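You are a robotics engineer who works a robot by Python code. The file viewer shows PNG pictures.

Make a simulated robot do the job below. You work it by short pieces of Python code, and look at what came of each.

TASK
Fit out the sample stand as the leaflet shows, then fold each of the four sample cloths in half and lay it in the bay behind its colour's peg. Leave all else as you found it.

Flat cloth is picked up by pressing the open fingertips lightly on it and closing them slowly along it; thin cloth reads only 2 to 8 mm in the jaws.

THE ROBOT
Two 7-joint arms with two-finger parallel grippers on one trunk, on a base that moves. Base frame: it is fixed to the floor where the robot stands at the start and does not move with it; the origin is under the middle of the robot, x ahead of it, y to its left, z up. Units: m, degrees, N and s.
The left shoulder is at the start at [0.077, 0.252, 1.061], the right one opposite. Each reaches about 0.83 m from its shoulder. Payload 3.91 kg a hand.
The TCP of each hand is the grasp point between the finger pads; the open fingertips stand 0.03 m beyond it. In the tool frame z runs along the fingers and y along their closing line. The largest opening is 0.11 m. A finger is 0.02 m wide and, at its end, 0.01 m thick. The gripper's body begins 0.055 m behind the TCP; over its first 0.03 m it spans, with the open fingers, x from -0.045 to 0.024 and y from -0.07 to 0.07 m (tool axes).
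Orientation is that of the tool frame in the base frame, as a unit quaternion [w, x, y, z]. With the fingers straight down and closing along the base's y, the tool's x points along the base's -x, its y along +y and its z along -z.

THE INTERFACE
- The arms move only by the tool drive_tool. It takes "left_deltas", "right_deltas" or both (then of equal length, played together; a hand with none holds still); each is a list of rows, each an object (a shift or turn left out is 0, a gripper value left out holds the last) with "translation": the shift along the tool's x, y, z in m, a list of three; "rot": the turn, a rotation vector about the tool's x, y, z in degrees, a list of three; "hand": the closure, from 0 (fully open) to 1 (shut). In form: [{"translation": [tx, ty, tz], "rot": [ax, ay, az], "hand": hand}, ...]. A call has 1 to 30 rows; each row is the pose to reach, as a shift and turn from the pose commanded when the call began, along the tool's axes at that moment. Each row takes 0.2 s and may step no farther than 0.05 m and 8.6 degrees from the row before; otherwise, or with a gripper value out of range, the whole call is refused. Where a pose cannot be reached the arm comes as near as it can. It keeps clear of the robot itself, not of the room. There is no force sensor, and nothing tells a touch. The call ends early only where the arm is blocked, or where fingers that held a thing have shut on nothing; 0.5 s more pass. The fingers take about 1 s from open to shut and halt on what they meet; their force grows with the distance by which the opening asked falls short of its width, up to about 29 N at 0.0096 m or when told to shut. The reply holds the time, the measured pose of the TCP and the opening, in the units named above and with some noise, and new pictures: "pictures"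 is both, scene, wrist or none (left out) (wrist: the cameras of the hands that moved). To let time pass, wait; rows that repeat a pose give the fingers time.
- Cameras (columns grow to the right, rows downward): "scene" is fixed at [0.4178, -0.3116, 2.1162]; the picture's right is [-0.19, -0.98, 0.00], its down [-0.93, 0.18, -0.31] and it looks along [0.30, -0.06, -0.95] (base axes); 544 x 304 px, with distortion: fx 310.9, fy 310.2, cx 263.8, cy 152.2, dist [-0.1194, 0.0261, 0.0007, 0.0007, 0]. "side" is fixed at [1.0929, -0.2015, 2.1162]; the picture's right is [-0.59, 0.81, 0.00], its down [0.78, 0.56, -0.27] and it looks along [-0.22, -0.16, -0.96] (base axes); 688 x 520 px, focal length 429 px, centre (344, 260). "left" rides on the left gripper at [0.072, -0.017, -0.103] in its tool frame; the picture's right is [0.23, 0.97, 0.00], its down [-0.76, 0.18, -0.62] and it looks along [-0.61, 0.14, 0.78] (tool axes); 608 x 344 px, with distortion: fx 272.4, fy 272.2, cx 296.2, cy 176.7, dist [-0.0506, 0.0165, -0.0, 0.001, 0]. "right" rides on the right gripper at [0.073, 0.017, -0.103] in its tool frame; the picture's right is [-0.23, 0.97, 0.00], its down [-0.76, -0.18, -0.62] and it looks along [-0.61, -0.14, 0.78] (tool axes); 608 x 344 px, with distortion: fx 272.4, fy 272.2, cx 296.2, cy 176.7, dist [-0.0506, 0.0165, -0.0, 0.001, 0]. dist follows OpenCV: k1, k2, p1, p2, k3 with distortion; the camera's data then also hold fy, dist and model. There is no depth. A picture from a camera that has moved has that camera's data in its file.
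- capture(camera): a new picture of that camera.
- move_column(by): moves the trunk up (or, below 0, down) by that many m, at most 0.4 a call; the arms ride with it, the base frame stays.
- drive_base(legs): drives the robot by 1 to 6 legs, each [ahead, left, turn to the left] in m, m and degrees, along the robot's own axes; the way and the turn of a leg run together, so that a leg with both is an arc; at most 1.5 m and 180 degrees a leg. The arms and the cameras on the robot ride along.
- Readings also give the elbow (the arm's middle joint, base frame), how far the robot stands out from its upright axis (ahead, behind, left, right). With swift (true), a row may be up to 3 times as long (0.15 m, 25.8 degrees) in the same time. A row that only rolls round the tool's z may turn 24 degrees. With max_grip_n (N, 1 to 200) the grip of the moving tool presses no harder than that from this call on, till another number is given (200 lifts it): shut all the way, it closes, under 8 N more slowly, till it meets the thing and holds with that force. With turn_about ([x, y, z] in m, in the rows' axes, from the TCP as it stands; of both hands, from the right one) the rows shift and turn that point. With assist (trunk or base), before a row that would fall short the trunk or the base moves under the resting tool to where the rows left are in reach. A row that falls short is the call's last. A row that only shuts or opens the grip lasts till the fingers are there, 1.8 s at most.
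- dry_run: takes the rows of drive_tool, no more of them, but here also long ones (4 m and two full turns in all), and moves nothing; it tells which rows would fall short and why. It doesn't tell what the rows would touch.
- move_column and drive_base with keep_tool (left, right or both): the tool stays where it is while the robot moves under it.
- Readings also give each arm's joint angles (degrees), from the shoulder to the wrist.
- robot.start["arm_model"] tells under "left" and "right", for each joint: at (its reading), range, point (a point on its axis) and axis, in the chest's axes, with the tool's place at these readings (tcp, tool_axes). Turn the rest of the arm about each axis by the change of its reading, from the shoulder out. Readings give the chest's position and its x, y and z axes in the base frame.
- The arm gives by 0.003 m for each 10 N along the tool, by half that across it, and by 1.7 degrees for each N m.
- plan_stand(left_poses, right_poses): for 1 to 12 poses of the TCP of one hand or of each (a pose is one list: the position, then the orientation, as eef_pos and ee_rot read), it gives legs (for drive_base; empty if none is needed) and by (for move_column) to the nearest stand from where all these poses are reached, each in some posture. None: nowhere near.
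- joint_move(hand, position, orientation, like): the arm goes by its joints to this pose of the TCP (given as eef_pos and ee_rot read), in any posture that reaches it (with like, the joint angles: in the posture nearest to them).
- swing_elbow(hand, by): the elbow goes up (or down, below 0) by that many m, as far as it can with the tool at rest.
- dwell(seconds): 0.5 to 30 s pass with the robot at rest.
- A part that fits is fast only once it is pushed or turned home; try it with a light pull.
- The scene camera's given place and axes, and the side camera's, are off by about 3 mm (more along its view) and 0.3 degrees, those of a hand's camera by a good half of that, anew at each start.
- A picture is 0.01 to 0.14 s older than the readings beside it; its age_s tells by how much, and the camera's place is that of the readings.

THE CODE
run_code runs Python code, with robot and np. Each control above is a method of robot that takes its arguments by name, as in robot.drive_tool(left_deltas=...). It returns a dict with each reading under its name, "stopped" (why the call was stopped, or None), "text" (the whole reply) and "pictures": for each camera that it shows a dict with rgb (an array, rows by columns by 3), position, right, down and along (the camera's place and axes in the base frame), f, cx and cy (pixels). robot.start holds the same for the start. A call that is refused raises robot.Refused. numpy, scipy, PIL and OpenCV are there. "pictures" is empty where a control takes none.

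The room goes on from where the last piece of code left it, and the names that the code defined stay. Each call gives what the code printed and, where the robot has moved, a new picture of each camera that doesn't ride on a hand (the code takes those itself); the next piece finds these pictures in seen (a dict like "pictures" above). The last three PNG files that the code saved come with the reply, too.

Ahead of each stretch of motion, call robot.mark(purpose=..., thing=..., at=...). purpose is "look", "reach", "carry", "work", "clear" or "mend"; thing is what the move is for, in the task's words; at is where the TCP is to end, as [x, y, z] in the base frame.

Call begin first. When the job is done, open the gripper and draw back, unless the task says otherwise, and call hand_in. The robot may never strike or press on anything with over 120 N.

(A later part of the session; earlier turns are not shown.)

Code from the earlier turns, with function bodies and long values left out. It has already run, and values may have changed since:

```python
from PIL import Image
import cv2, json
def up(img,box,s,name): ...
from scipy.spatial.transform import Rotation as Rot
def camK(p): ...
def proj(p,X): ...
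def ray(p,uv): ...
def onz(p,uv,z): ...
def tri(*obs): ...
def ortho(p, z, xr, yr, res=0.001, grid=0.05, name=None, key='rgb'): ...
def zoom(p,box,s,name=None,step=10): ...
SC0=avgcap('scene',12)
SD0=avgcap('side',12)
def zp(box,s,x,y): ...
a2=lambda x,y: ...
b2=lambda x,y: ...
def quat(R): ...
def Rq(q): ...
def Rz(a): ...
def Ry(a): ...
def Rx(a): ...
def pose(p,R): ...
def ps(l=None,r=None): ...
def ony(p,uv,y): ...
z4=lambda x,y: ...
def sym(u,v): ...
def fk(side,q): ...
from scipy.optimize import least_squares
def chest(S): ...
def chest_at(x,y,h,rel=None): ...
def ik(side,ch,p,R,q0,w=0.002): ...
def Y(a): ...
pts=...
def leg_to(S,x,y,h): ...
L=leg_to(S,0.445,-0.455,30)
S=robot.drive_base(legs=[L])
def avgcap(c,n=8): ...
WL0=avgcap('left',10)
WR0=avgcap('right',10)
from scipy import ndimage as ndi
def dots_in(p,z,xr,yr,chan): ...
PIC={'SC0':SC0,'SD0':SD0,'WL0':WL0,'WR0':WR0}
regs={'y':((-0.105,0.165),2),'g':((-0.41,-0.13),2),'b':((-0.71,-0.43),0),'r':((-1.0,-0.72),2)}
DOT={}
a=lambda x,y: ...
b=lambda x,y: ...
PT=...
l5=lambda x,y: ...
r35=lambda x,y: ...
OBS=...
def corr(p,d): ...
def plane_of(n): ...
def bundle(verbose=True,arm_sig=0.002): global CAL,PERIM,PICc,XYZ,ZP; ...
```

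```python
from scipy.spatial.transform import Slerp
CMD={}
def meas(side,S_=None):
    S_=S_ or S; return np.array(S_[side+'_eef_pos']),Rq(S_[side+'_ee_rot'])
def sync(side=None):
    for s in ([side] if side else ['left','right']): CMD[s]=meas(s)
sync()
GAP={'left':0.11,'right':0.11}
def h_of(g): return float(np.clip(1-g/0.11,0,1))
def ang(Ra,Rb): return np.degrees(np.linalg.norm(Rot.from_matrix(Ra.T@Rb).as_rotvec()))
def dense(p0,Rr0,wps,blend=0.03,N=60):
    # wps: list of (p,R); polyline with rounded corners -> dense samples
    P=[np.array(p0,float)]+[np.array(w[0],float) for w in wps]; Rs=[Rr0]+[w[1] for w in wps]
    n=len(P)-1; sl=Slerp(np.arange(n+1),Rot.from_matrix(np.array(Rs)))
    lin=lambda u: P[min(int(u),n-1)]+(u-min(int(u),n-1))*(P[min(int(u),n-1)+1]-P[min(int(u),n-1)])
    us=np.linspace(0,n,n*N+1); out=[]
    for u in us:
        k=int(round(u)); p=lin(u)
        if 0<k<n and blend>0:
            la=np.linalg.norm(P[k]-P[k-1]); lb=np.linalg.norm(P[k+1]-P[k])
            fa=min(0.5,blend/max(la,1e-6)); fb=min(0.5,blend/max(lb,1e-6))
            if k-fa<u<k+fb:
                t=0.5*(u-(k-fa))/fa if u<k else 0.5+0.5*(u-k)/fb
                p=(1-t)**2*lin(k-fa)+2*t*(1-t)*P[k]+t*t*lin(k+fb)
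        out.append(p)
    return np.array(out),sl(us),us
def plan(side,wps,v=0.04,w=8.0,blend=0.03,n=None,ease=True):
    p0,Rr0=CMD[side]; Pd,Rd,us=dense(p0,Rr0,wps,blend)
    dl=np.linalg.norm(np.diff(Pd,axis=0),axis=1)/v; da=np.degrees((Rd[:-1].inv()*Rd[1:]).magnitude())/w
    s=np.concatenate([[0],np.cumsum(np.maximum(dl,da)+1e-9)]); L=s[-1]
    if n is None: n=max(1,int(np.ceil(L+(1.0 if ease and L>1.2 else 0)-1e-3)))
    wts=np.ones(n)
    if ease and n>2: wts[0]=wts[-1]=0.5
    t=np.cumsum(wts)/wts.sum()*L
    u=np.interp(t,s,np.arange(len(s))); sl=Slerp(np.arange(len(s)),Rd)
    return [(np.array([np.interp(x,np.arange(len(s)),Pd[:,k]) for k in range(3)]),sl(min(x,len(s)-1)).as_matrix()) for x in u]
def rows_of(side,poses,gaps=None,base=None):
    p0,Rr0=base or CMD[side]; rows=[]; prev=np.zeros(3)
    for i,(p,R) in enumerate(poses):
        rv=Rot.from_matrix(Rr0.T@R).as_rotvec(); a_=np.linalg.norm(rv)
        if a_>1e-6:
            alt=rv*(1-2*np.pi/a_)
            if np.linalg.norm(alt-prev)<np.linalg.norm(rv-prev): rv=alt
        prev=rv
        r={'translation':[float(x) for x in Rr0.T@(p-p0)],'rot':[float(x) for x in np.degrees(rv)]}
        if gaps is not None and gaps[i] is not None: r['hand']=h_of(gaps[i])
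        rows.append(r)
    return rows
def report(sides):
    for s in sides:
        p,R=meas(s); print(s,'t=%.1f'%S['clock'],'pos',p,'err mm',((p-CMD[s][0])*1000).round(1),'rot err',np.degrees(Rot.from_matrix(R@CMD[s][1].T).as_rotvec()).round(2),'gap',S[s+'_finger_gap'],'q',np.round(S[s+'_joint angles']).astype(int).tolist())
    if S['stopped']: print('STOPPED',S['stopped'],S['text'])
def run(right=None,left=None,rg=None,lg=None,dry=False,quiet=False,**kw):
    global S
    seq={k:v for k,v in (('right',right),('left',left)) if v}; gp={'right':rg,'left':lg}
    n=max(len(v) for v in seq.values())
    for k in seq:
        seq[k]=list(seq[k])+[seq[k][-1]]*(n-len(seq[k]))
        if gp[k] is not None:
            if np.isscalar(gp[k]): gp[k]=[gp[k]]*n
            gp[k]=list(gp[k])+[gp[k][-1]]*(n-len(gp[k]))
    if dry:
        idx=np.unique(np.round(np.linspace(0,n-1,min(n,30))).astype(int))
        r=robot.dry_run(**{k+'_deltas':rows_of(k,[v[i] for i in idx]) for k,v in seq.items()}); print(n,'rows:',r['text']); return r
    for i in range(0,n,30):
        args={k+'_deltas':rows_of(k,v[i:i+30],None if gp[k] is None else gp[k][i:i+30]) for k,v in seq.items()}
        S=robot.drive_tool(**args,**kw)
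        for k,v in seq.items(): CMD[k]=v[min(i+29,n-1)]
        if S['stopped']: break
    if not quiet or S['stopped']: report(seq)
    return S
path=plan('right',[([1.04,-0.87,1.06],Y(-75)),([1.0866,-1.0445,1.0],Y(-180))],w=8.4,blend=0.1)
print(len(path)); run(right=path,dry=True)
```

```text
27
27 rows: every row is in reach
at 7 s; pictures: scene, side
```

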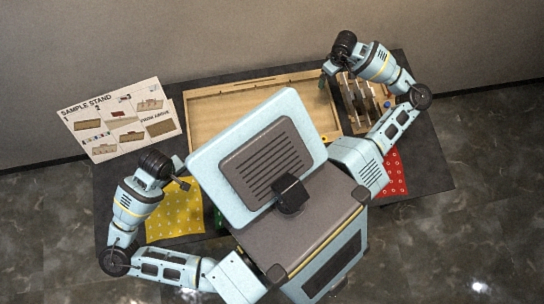

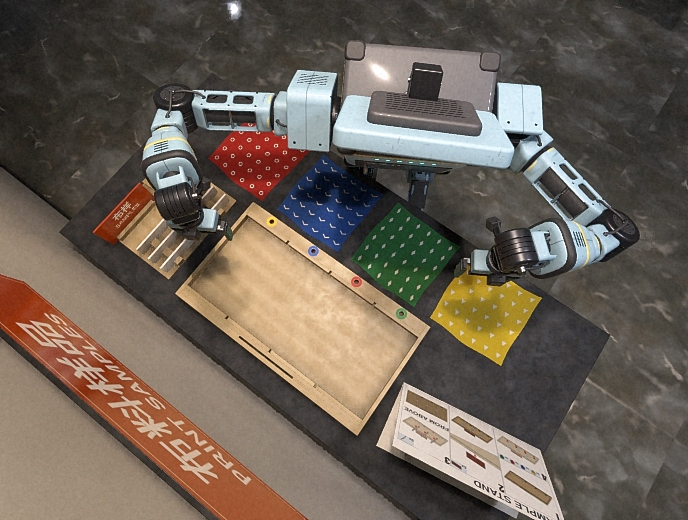

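```python
robot.mark(purpose='reach',thing='sign board',at=[1.0866,-1.0445,0.905])
run(right=path,rg=list(np.linspace(0.11,0.05,len(path))))
WR1=avgcap('right',6); PIC['WR1']=WR1
zoom(WR1,(0,0,608,344),2.4,'a.png',50)
def overlay(p,pts,box,s,name=None,step=20,lines=None):
    im=zoom(p,box,s,None,step)
    f=lambda uv: (int(round((uv[0]-box[0]+.5)*s)),int(round((uv[1]-box[1]+.5)*s)))
    for k,X in pts.items():
        K,D,R,c=camK(p); q=R@(np.array(X)-c)
        if q[2]<=0.01 or np.hypot(*q[:2])/q[2]>1.6: continue
        u=f(proj(p,X)[0]); cv2.drawMarker(im,u,(255,0,255),cv2.MARKER_CROSS,9,1); cv2.putText(im,k,(u[0]+5,u[1]-5),0,0.4,(255,0,255),1)
    for L_ in (lines or []):
        col=(0,0,255)
        if isinstance(L_,tuple): L_,col=L_
        L_=np.array(L_,float); d=np.concatenate([np.linspace(L_[i],L_[i+1],30) for i in range(len(L_)-1)])
        K,D,R,c=camK(p); q=(d-c)@R.T; ok=(q[:,2]>0.01)&(np.hypot(q[:,0],q[:,1])/np.maximum(q[:,2],1e-3)<1.6)
        uv=proj(p,d)
        for i in range(len(d)-1):
            if ok[i] and ok[i+1]: cv2.line(im,f(uv[i]),f(uv[i+1]),col,1,cv2.LINE_AA)
    if name: Image.fromarray(im).save(name)
    return im
def cc(p): return corr(p,CAL[p['cam']])
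overlay(cc(WR1),{k:v for k,v in XYZ.items() if not k.startswith('dot')},(120,0,480,240),4,'b.png')
```

```text
right t=13.4 pos [ 1.087  -1.0451  0.9992] err mm [ 0.4 -0.6 -0.8] rot err [ 0.34  0.   -0.11] gap 0.049 q [40, 99, -30, 46, -74, 86, -18]
at 13 s; pictures: scene, side, a.png, b.png
```

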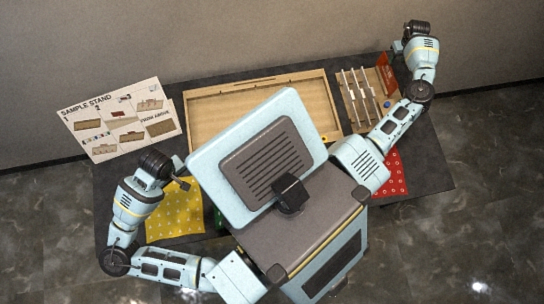

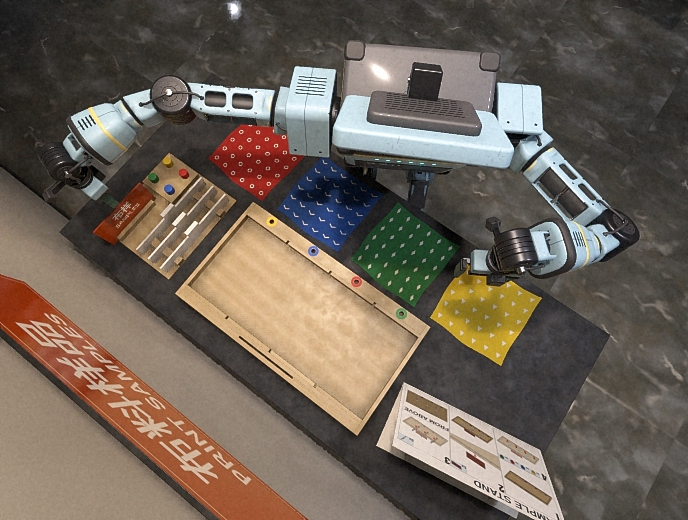

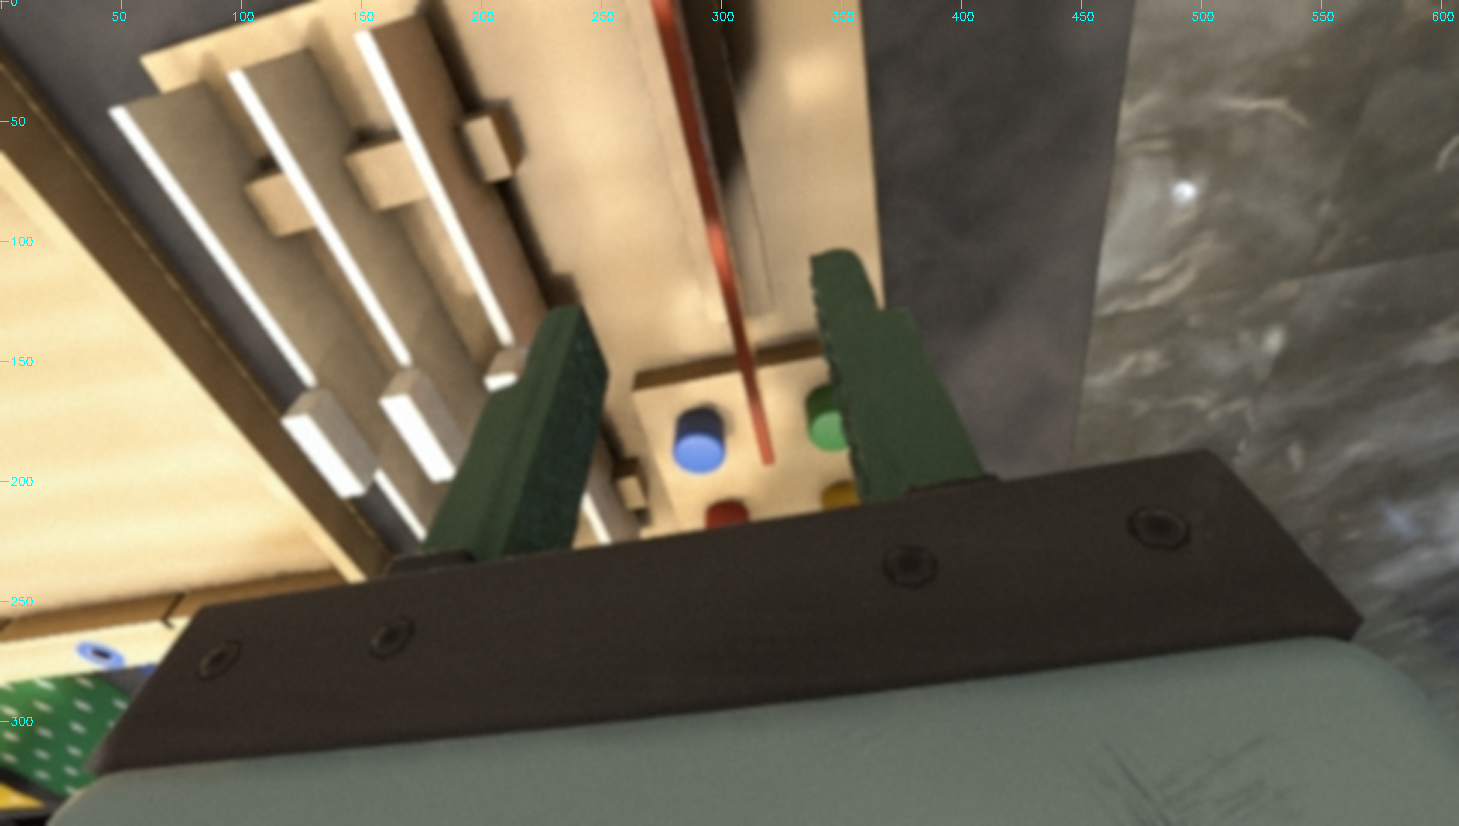

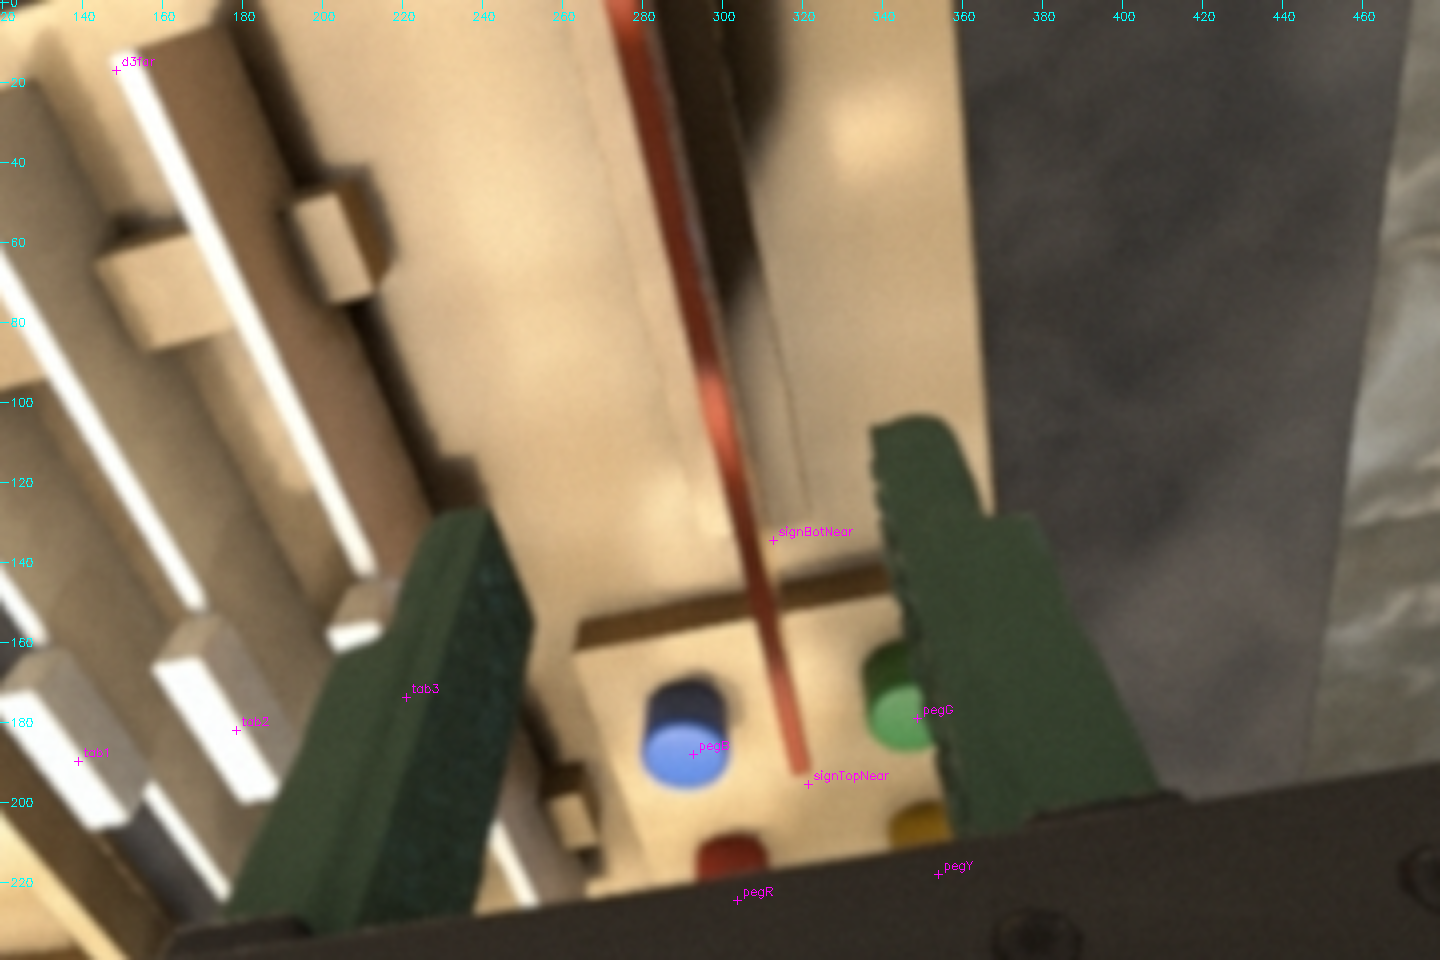

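```python
z_=lambda x,y: np.array(zp((120,0),4,x,y)); z2=lambda x,y: np.array(zp((0,0),2.4,x,y))
OBS+=[('WR1','signTopNear',z_(800,774),0.6),('WR1','pegB',z_(685,756),0.4),('WR1','tab2',z_(219,730),0.5),('WR1','d3far',z_(124,54),0.8),
('WR1','d2far',z2(236,72),0.8),('WR1','d1far',z2(117,108),0.8),('WR1','tab1',z2(324,457),0.6),('WR1','trayFL',z2(139,57),0.8),('WR1','holeB',z2(100,654),0.7)]
bundle()
pT,RT=meas('right'); WR1['tcp']=(pT,RT)
K,D,Rc,c=camK(WR1); print('cam in tool',RT.T@(c-pT), Rc@RT)
for sx in (1,-1):
    for sy in (1,-1):
        print(sx,sy,proj(WR1,pT+RT@np.array([0.01*sx,0.0248*sy,0.03]))[0],proj(cc(WR1),pT+RT@np.array([0.01*sx,0.0248*sy,0.03]))[0])
print(z_(870,427),z_(490,510),z_(535,620))
for uv in (z_(800,774),z_(712,400),z_(622,2)): print(onz(cc(WR1),uv,0.919),onz(PICc['WR1'],uv,0.919))
```

```text
scene [ 3.  -2.   0.5] [ 0.16 -0.28  0.06]
side [1.9 1.3 0.6] [ 0.04 -0.01  0.04]
left [ 0.5 -0.5  1.3] [-0.07  0.06 -0.04]
right [ 0.7  1.  -0.3] [ 0.01 -0.04 -0.03]
WL0 [ 0.7 -0.7  0.7] [-0.1   0.09 -0.06]
WR0 [0.3 0.8 0.1] [ 0.12 -0.01 -0.18]
WR1 [ 0.6  0.6 -0.2] [-0.11 -0.05  0.12]
planes [0.8011 0.837 ] cost 26.565317794596076 975
cBL [ 1.1925 -0.0821  0.8371] [('SC0', [0.1, 0.0]), ('SD0', [0.0, 0.1])]
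cBR [ 1.188  -0.7633  0.837 ] [('SC0', [0.0, 0.1]), ('SD0', [-0.2, -0.3]), ('WR0', [0.2, 0.2])]
cFL [ 0.8208 -0.0804  0.8371] [('WL0', [0.0, -0.0]), ('SD0', [-0.0, 0.0])]
cFR [ 0.8173 -0.7606  0.8371] [('SC0', [0.0, 0.2]), ('SD0', [-0.1, 0.1])]
d1far [ 1.1559 -0.8417  0.8562] [('SC0', [-0.0, 0.2]), ('SD0', [-0.1, -0.1]), ('WR0', [-0.0, -0.3]), ('WR1', [-0.3, -0.2])]
d1near [ 0.8532 -0.8391  0.858 ] [('SC0', [-0.0, 0.0]), ('SD0', [-0.0, -0.0])]
d2far [ 1.1553 -0.8919  0.8562] [('SC0', [0.1, 0.2]), ('SD0', [-0.2, 0.1]), ('WR0', [-0.0, -0.2]), ('WR1', [-0.2, 0.0])]
d2near [ 0.8526 -0.889   0.8585] [('SC0', [0.2, -0.1]), ('SD0', [0.1, 0.1])]
d3far [ 1.1552 -0.9418  0.8564] [('SC0', [0.1, 0.3]), ('SD0', [-0.3, -0.1]), ('WR0', [0.2, -0.1]), ('WR1', [-0.1, 0.0])]
d3near [ 0.8522 -0.9401  0.857 ] [('SC0', [0.1, -0.1]), ('SD0', [0.1, 0.1])]
holeB [ 0.8365 -0.5041  0.8372] [('SC0', [0.1, 0.1]), ('SD0', [0.0, 0.1]), ('WR1', [-0.0, -0.2])]
holeG [ 0.8382 -0.1728  0.837 ] [('SC0', [0.1, 0.1]), ('SD0', [-0.0, -0.0]), ('WL0', [-0.0, 0.3])]
holeR [ 0.8375 -0.3385  0.8371] [('SC0', [0.1, 0.1]), ('SD0', [-0.0, 0.1])]
holeY [ 0.836  -0.6697  0.8371] [('SC0', [0.1, 0.0]), ('SD0', [0.0, 0.1])]
iFL [ 0.8672 -0.093   0.837 ] [('WL0', [-0.2, 0.0]), ('SD0', [0.2, -0.0])]
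pegB [ 0.9434 -1.0057  0.8493] [('SC0', [0.3, -0.1]), ('SD0', [0.1, -0.2]), ('WR1', [-0.1, -0.1])]
pegG [ 0.9437 -1.075   0.849 ] [('SC0', [0.2, -0.1]), ('SD0', [0.1, 0.1])]
pegR [ 0.8744 -1.0048  0.8476] [('SC0', [0.2, -0.1]), ('SD0', [0.1, 0.1])]
pegY [ 0.8745 -1.0745  0.85  ] [('SC0', [-0.0, 0.0]), ('SD0', [-0.0, -0.0])]
signBotFar [ 1.1876 -1.0401  0.8057] [('SC0', [0.1, -0.1]), ('SD0', [0.1, 0.0])]
signBotNear [ 0.9891 -1.0418  0.8066] [('SC0', [-0.3, 0.1]), ('SD0', [-0.2, -0.1])]
signTopFar [ 1.1873 -1.044   0.92  ] [('SC0', [-0.3, 0.2]), ('SD0', [-0.2, -0.1])]
signTopNear [ 0.9883 -1.0456  0.9162] [('SC0', [-0.2, 0.2]), ('SD0', [-0.2, -0.0]), ('WR1', [-0.0, 0.0])]
slotL [ 1.1748 -0.3222  0.837 ] [('SC0', [-0.1, -0.0]), ('SD0', [0.1, 0.2]), ('WL0', [-0.2, -0.3])]
slotR [ 1.174  -0.5232  0.8369] [('SC0', [-0.1, -0.1]), ('SD0', [0.1, -0.3]), ('WR0', [-0.1, 0.4])]
tab1 [ 1.0046 -0.8409  0.8788] [('SC0', [-0.2, -0.2]), ('SD0', [-0.0, -0.0]), ('WR1', [0.4, 0.1])]
tab2 [ 1.0046 -0.8909  0.8783] [('SC0', [-0.1, -0.2]), ('SD0', [0.1, 0.0]), ('WR1', [0.3, 0.2])]
tab3 [ 1.0043 -0.9423  0.8758] [('SC0', [-0.0, 0.0]), ('SD0', [-0.0, -0.0])]
trayFL [ 1.1695 -0.821   0.8059] [('SC0', [-0.0, 0.2]), ('SD0', [0.2, 0.1]), ('WR0', [-0.4, 0.1]), ('WR1', [-0.1, -0.0])]
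cam in tool [ 0.0718  0.0166 -0.1029] [[-0.2264  0.974  -0.0014]
 [-0.7604 -0.1776 -0.6247]
 [-0.6087 -0.1404  0.7809]]
1 1 [338.3004 104.3481] [336.6656 102.5397]
1 -1 [247.2868 123.9588] [245.954  122.2316]
-1 1 [343.0854 137.076 ] [341.5681 135.3177]
-1 -1 [258.6344 153.8044] [257.3734 152.1289]
[337.   106.25] [242. 127.] [253.25 154.5 ]
[ 0.9913 -1.045   0.919 ] [ 0.9909 -1.0458  0.919 ]
[ 1.0826 -1.0456  0.919 ] [ 1.0823 -1.0462  0.919 ]
[ 1.1446 -1.0466  0.919 ] [ 1.1444 -1.0471  0.919 ]
at 13 s; pictures: none, as the robot has not moved
```

```python
RCT=np.array([[-0.2264,0.974,-0.0014],[-0.7604,-0.1776,-0.6247],[-0.6087,-0.1404,0.7809]])
g=[1.088,-1.0452,0.900]
path=plan('right',[(g,Y(-180.4))],v=0.035)
run(right=path,rg=list(np.linspace(0.045,0.026,len(path))))
WR2=avgcap('right',4); WR2['tcp']=meas('right')
run(right=[CMD['right']],rg=0.0)
WR3=avgcap('right',4); WR3['tcp']=meas('right')
Image.fromarray(np.hstack([zoom(WR2,(180,0,420,240),3,None,20),zoom(WR3,(180,0,420,240),3,None,20)])).save('a.png')
for W in (WR1,WR2,WR3):
    pT,RT=W['tcp']; K,D,Rc,c=camK(W); print('cam in tool',RT.T@(c-pT), (Rc@RT).ravel())
```

```text
right t=15.0 pos [ 1.0888 -1.0451  0.899 ] err mm [ 0.8  0.1 -1. ] rot err [ 0.34  0.11 -0.06] gap 0.0261 q [38, 91, -36, 43, -73, 76, -19]
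right t=15.7 pos [ 1.0889 -1.0434  0.899 ] err mm [ 0.9  1.8 -1. ] rot err [ 0.23  0.23 -0.06] gap 0.0043 q [38, 91, -36, 44, -73, 76, -18]
cam in tool [ 0.0718  0.0166 -0.1029] [-0.2264  0.974  -0.0014 -0.7604 -0.1776 -0.6247 -0.6087 -0.1404  0.7809]
cam in tool [ 0.0714  0.0169 -0.1028] [-0.2283  0.9736 -0.0001 -0.7606 -0.1784 -0.6242 -0.6077 -0.1425  0.7813]
cam in tool [ 0.0714  0.0167 -0.1031] [-0.2271  0.9739  0.0003 -0.761  -0.1772 -0.6241 -0.6077 -0.142   0.7814]
at 16 s; pictures: scene, side, a.png
```

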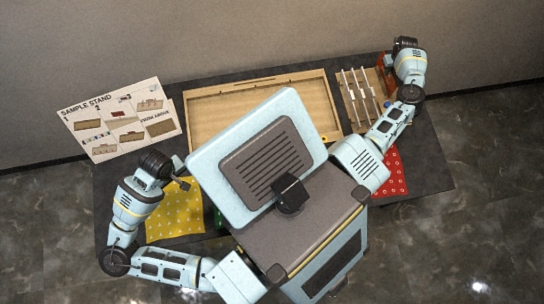

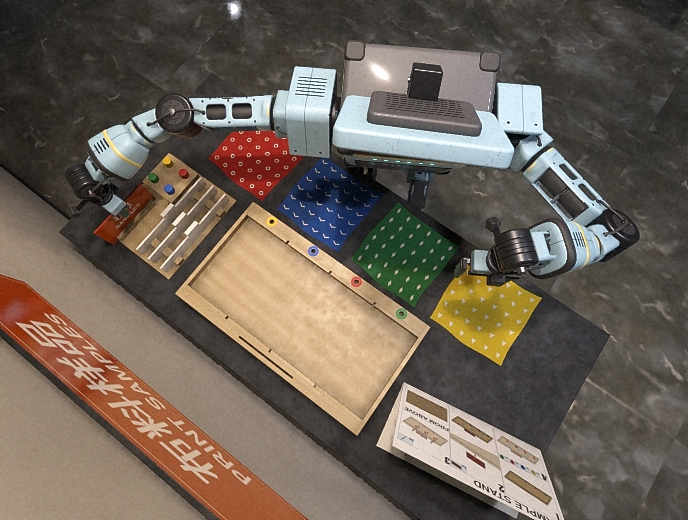

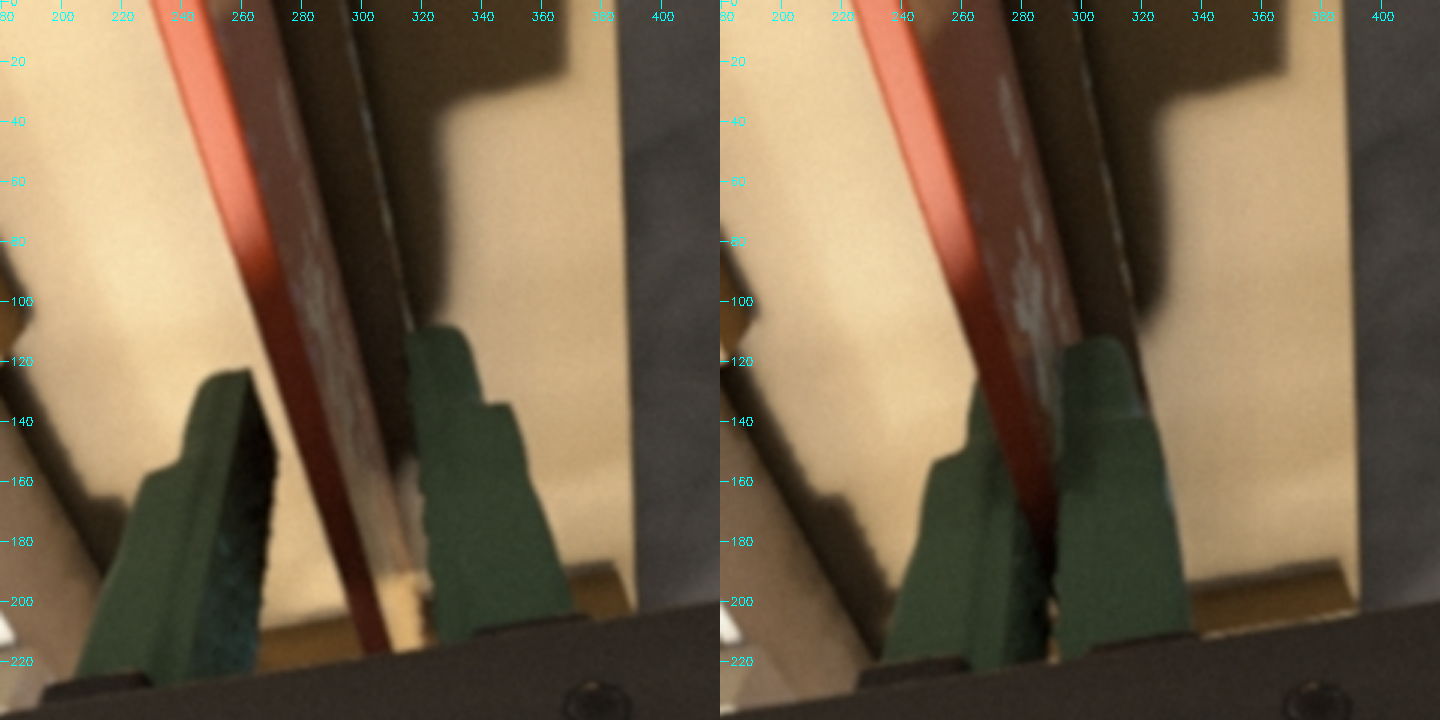

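```python
robot.mark(purpose='carry',thing='sign board',at=[1.1744,-0.4235,0.91])
YS=-0.25
path=plan('right',[([1.088,-1.0435,0.94],Y(-180.4)),([1.088,-1.035,1.015],Y(-180.4)),([1.13,-0.72,1.015],Y(-130)),([1.174,-0.4235,1.0],Y(-90+YS)),([1.174,-0.4235,0.96],Y(-90+YS))],v=0.04,blend=0.04)
r=run(right=path,dry=True)
if 'every row' in r['text']:
    run(right=path)
    WR4=avgcap('right',6); WR4['tcp']=meas('right'); SD4=avgcap('side',6)
    sl=[XYZ['slotL'],XYZ['slotR']]
    overlay(cc(WR4),{k:v for k,v in XYZ.items() if not k.startswith('dot')},(100,0,500,240),3.5,'a.png',lines=[sl])
    zoom(SD4,(180,290,340,420),8,'b.png')
```

```text
20 rows: every row is in reach
right t=20.4 pos [ 1.1742 -0.4233  0.96  ] err mm [0.2 0.2 0. ] rot err [-0.   -0.16  0.17] gap 0.0043 q [-58, 147, 69, 56, -75, 80, -40]
at 20 s; pictures: scene, side, a.png, b.png
```

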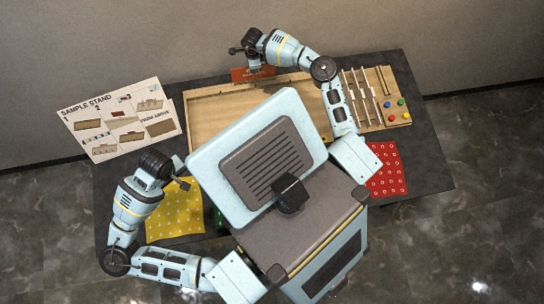

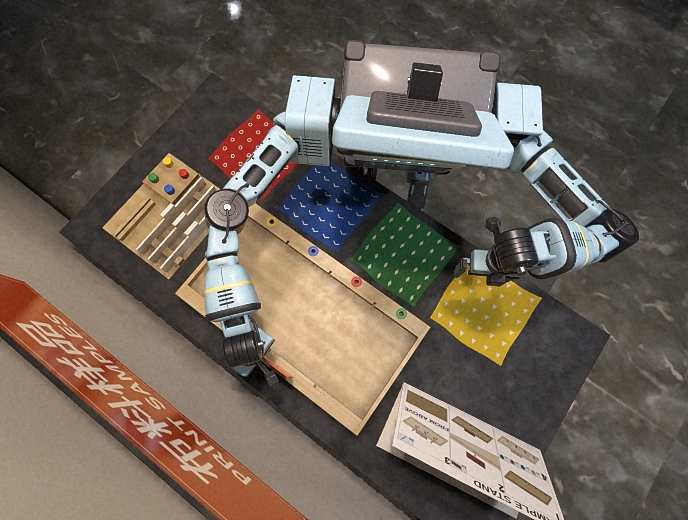

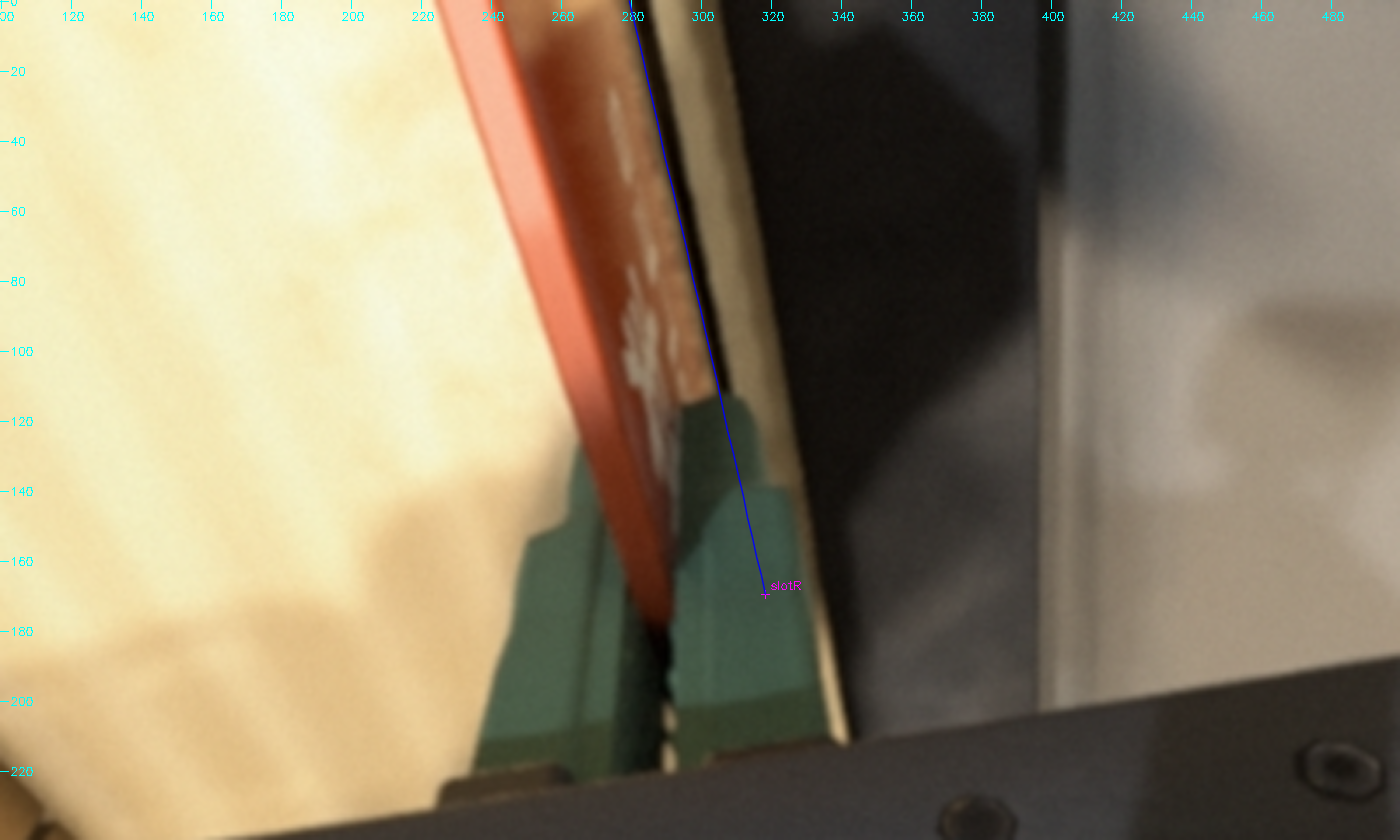

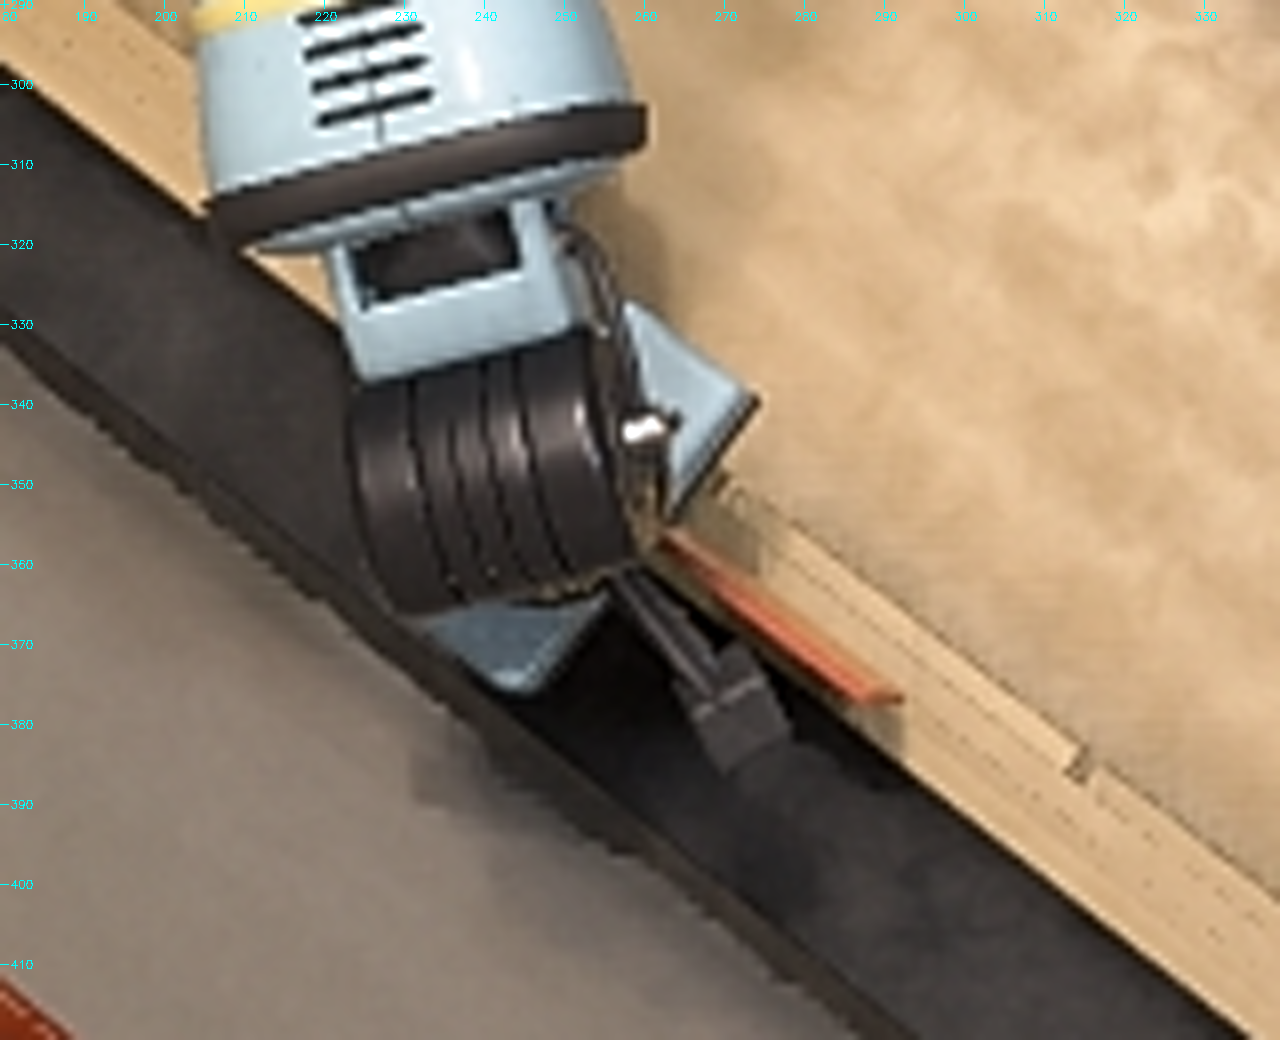

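```python
SC4=avgcap('scene',8)
def rect(cx,cy,z0,z1,hw,yaw,dx=0):
    e=Rz(yaw)@np.array([0,1,0.]); n=Rz(yaw)@np.array([1,0,0.]); c=np.array([cx,cy,0])+dx*n
    return [c+e*hw+[0,0,z0],c+e*hw+[0,0,z1],c-e*hw+[0,0,z1],c-e*hw+[0,0,z0],c+e*hw+[0,0,z0]]
L=[(rect(1.1742,-0.4225,0.867,0.978,0.1,YS,-0.0022),(0,255,0))]
A=overlay(cc(SC4),{},(222,58,286,92),20,None,5,lines=L)
B=zoom(SC4,(222,58,286,92),20,None,5)
Image.fromarray(np.vstack([A,B])).save('a.png')
A=overlay(cc(SD4),{'L':XYZ['slotL']},(262,352,302,386),18,None,5,lines=L)
B=zoom(SD4,(262,352,302,386),18,None,5); Cc=overlay(cc(SD0),{'L':XYZ['slotL']},(262,352,302,386),18,None,5)
Image.fromarray(np.vstack([np.hstack([A,B]),np.hstack([Cc,Cc])])).save('b.png')
zoom(WR4,(220,0,340,130),9,'c.png',10)
```

```text
at 20 s; pictures: a.png, b.png, c.png
```

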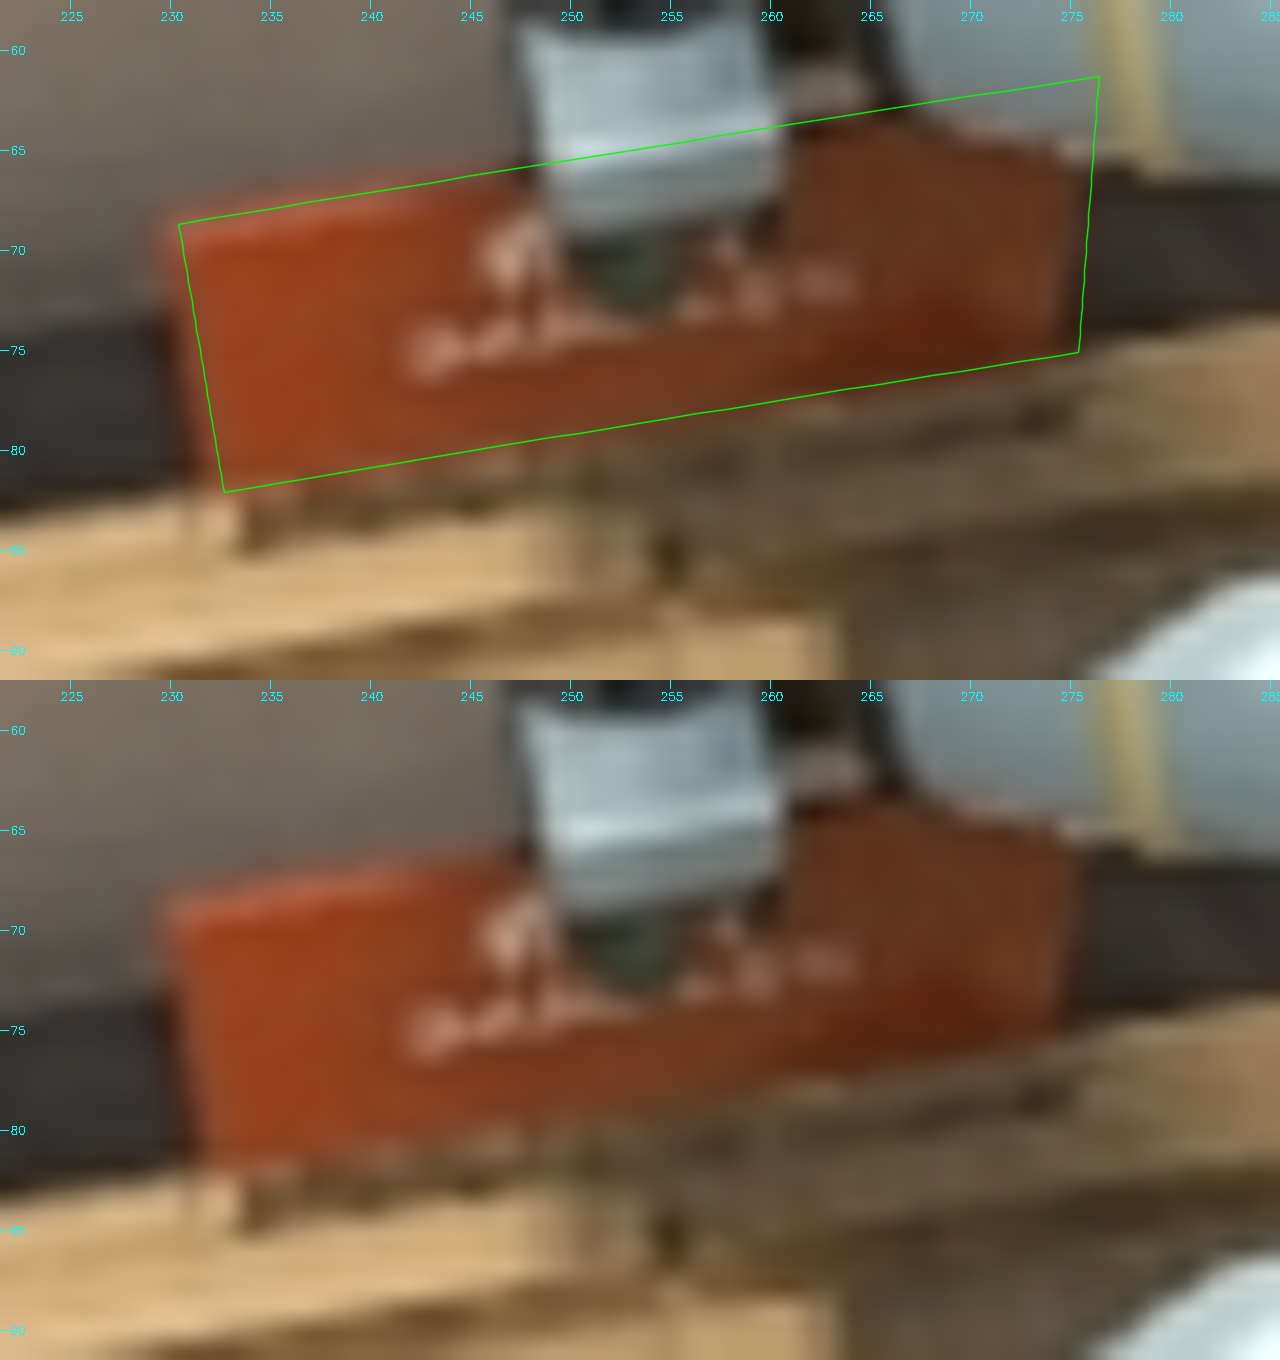

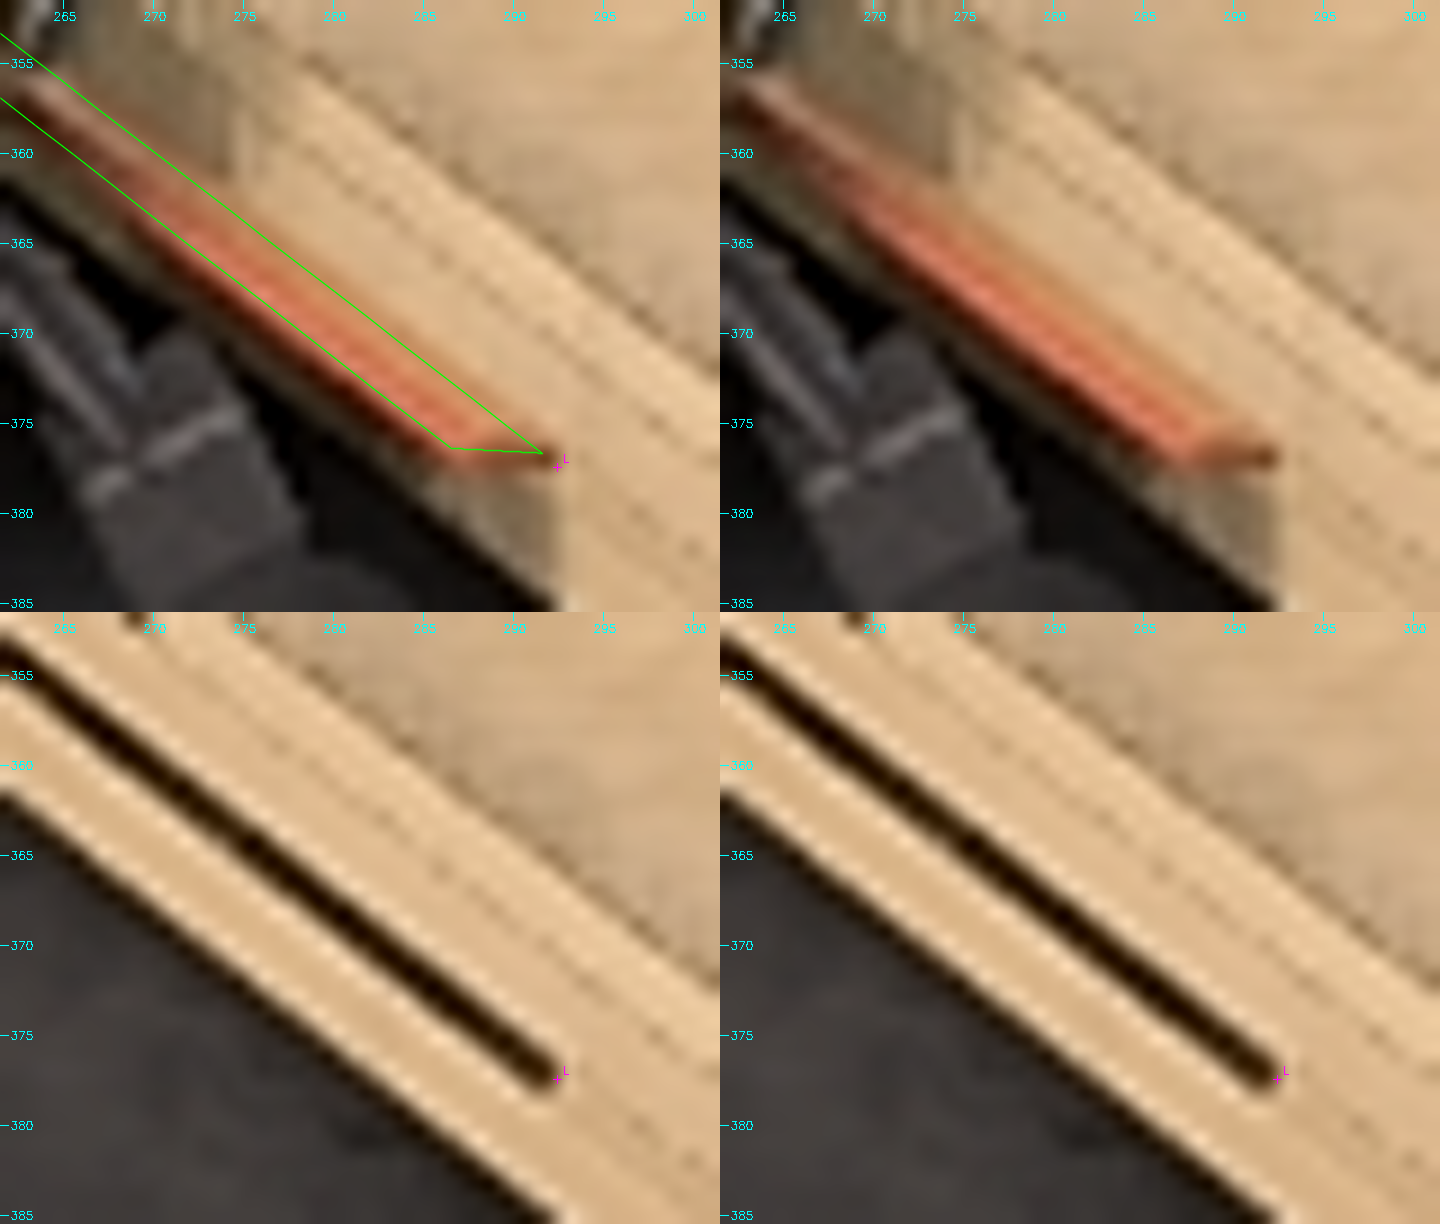

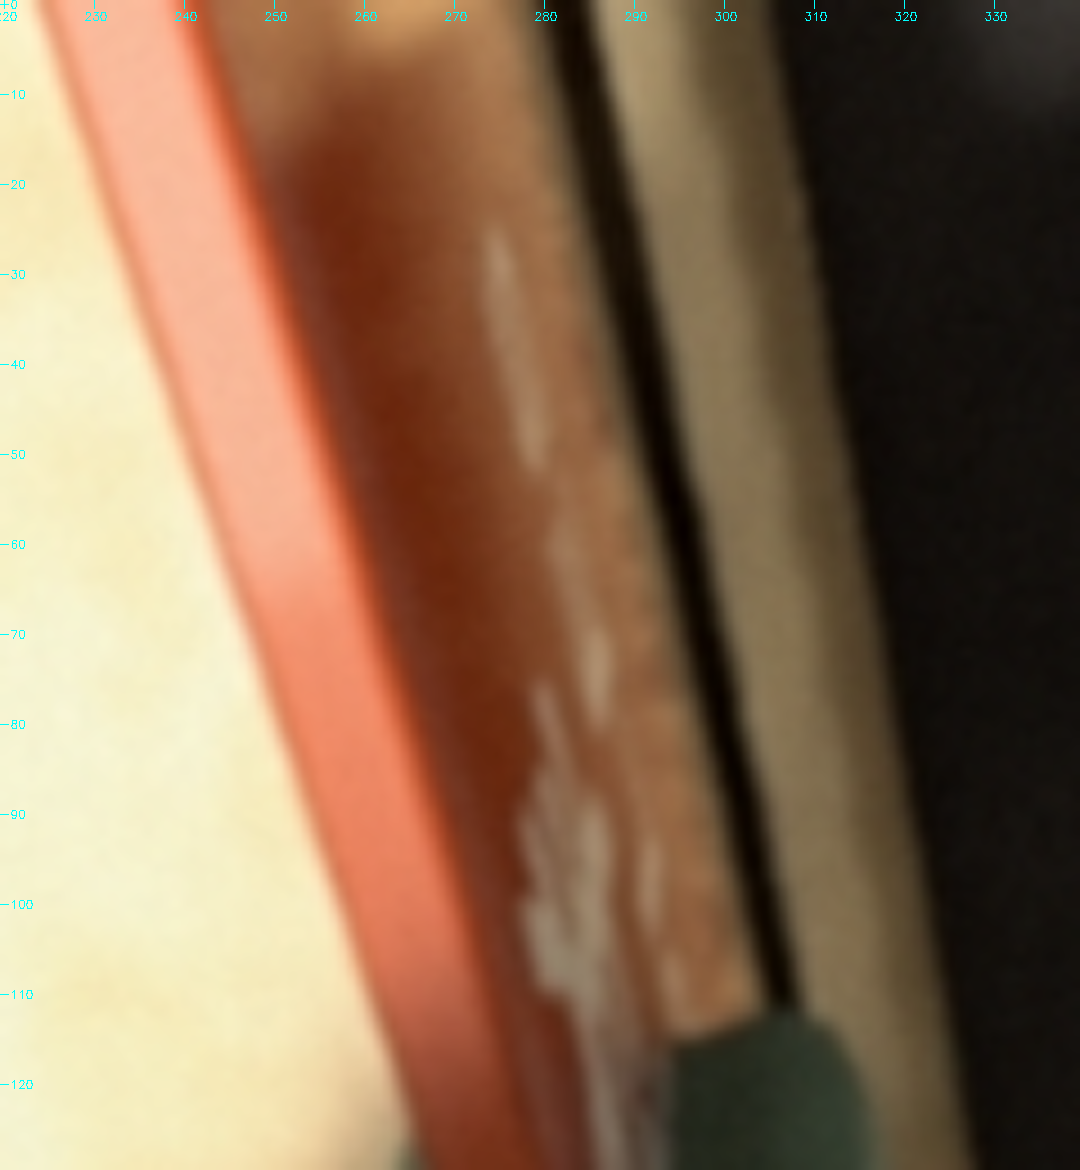

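```python
def sample(p,uv,ch=None):
    im=p['f32']; out=np.stack([ndi.map_coordinates(im[...,k],[uv[...,1],uv[...,0]],order=3,mode='nearest') for k in range(3)],-1)
    return out
def profile(p,A,B,n,ts,N=25):
    A,B,n=map(lambda x:np.array(x,float),(A,B,n))
    P_=np.linspace(A,B,N)[:,None,:]+ts[None,:,None]*n
    return sample(p,proj(p,P_.reshape(-1,3)).reshape(N,len(ts),2)).mean(0)
def edges(p,A,B,n,rng=0.008,k=3,N=25,wt=None):
    ts=np.linspace(-rng,rng,161); pr=profile(p,A,B,n,ts,N)
    g=np.gradient(pr,axis=0); m=np.linalg.norm(g,axis=1) if wt is None else np.abs(g@np.array(wt))
    m=ndi.gaussian_filter1d(m,1.5)
    idx=[i for i in range(1,len(m)-1) if m[i]>=m[i-1] and m[i]>m[i+1]]
    idx=sorted(sorted(idx,key=lambda i:-m[i])[:k])
    return [(round(ts[i]*1000,2),round(float(m[i]*np.sign(g[i].sum())),2)) for i in idx]
ex,ey,ez=np.eye(3)
sc0,sd0,sc4,sd4,w4=cc(SC0),cc(SD0),cc(SC4),cc(SD4),cc(WR4)
zt=ZP[1]
print('slot x side0',edges(sd0,[1.1746,-0.33,zt],[1.1746,-0.38,zt],ex,k=2),edges(sd0,[1.1746,-0.46,zt],[1.1746,-0.51,zt],ex,k=2))
print('rail rear side0',edges(sd0,[1.19,-0.33,zt],[1.19,-0.38,zt],ex,k=1),edges(sd0,[1.19,-0.46,zt],[1.19,-0.51,zt],ex,k=1))
print('slot ends side0',edges(sd0,[1.1735,-0.3225,zt],[1.1755,-0.3225,zt],ey,k=1),edges(sd0,[1.173,-0.5225,zt],[1.175,-0.5225,zt],ey,k=1))
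print('slot ends scene0',edges(sc0,[1.1735,-0.3225,zt],[1.1755,-0.3225,zt],ey,k=1),edges(sc0,[1.173,-0.5225,zt],[1.175,-0.5225,zt],ey,k=1))
print('sign ends scene4',edges(sc4,[1.173,-0.3225,0.875],[1.173,-0.3225,0.965],ey,0.012,k=1),edges(sc4,[1.172,-0.5225,0.88],[1.172,-0.5225,0.94],ey,0.012,k=1))
print('sign top/bot scene4',edges(sc4,[1.177,-0.33,0.978],[1.177,-0.38,0.978],ez,0.02,k=2),edges(sc4,[1.172,-0.33,0.867],[1.172,-0.5,0.867],ez,0.02,k=2))
for y0,y1 in ((-0.385,-0.40),(-0.42,-0.44),(-0.445,-0.46)):
    print(y0,'hand slot',edges(w4,[1.174,y0,zt],[1.174,y1,zt],ex,0.006,k=3),'rear',edges(w4,[1.19,y0,zt],[1.19,y1,zt],ex,0.006,k=1))
for y0,y1 in ((-0.367,-0.375),(-0.38,-0.39),(-0.395,-0.405)):
    print(y0,'hand signtop',edges(w4,[1.174,y0,0.978],[1.174,y1,0.978],ex,0.005,k=3))
print(w4['position'])
```

```text
slot x side0 [(np.float64(-2.1), -10.08), (np.float64(3.4), 9.84)] [(np.float64(-2.9), -9.48), (np.float64(2.7), 9.38)]
rail rear side0 [(np.float64(1.5), -10.12)] [(np.float64(0.8), -9.88)]
slot ends side0 [(np.float64(0.2), 7.42)] [(np.float64(-0.4), -9.71)]
slot ends scene0 [(np.float64(-0.3), 1.67)] [(np.float64(-1.8), -1.81)]
sign ends scene4 [(np.float64(3.9), -1.68)] [(np.float64(3.6), 0.91)]
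sign top/bot scene4 [(np.float64(-17.0), 1.29), (np.float64(-5.5), -1.05)] [(np.float64(-15.75), 0.45), (np.float64(-1.75), -0.62)]
-0.385 hand slot [(np.float64(-2.47), -1.41), (np.float64(0.6), -4.56), (np.float64(4.58), 6.16)] rear [(np.float64(2.25), -3.69)]
-0.42 hand slot [(np.float64(0.45), -4.75), (np.float64(4.05), 5.72)] rear [(np.float64(1.73), -3.16)]
-0.445 hand slot [(np.float64(0.15), -3.8), (np.float64(3.75), 4.77)] rear [(np.float64(1.5), -3.01)]
-0.367 hand signtop [(np.float64(-4.12), -11.53), (np.float64(-3.38), 3.5), (np.float64(0.19), -10.22)]
-0.38 hand signtop [(np.float64(-4.12), -12.28), (np.float64(0.13), -6.55), (np.float64(3.06), 3.92)]
-0.395 hand signtop [(np.float64(-4.12), -2.81), (np.float64(2.44), 2.69), (np.float64(3.81), -2.43)]
[ 1.1906 -0.3515  1.0639]
at 20 s; pictures: none, as the robot has not moved
```

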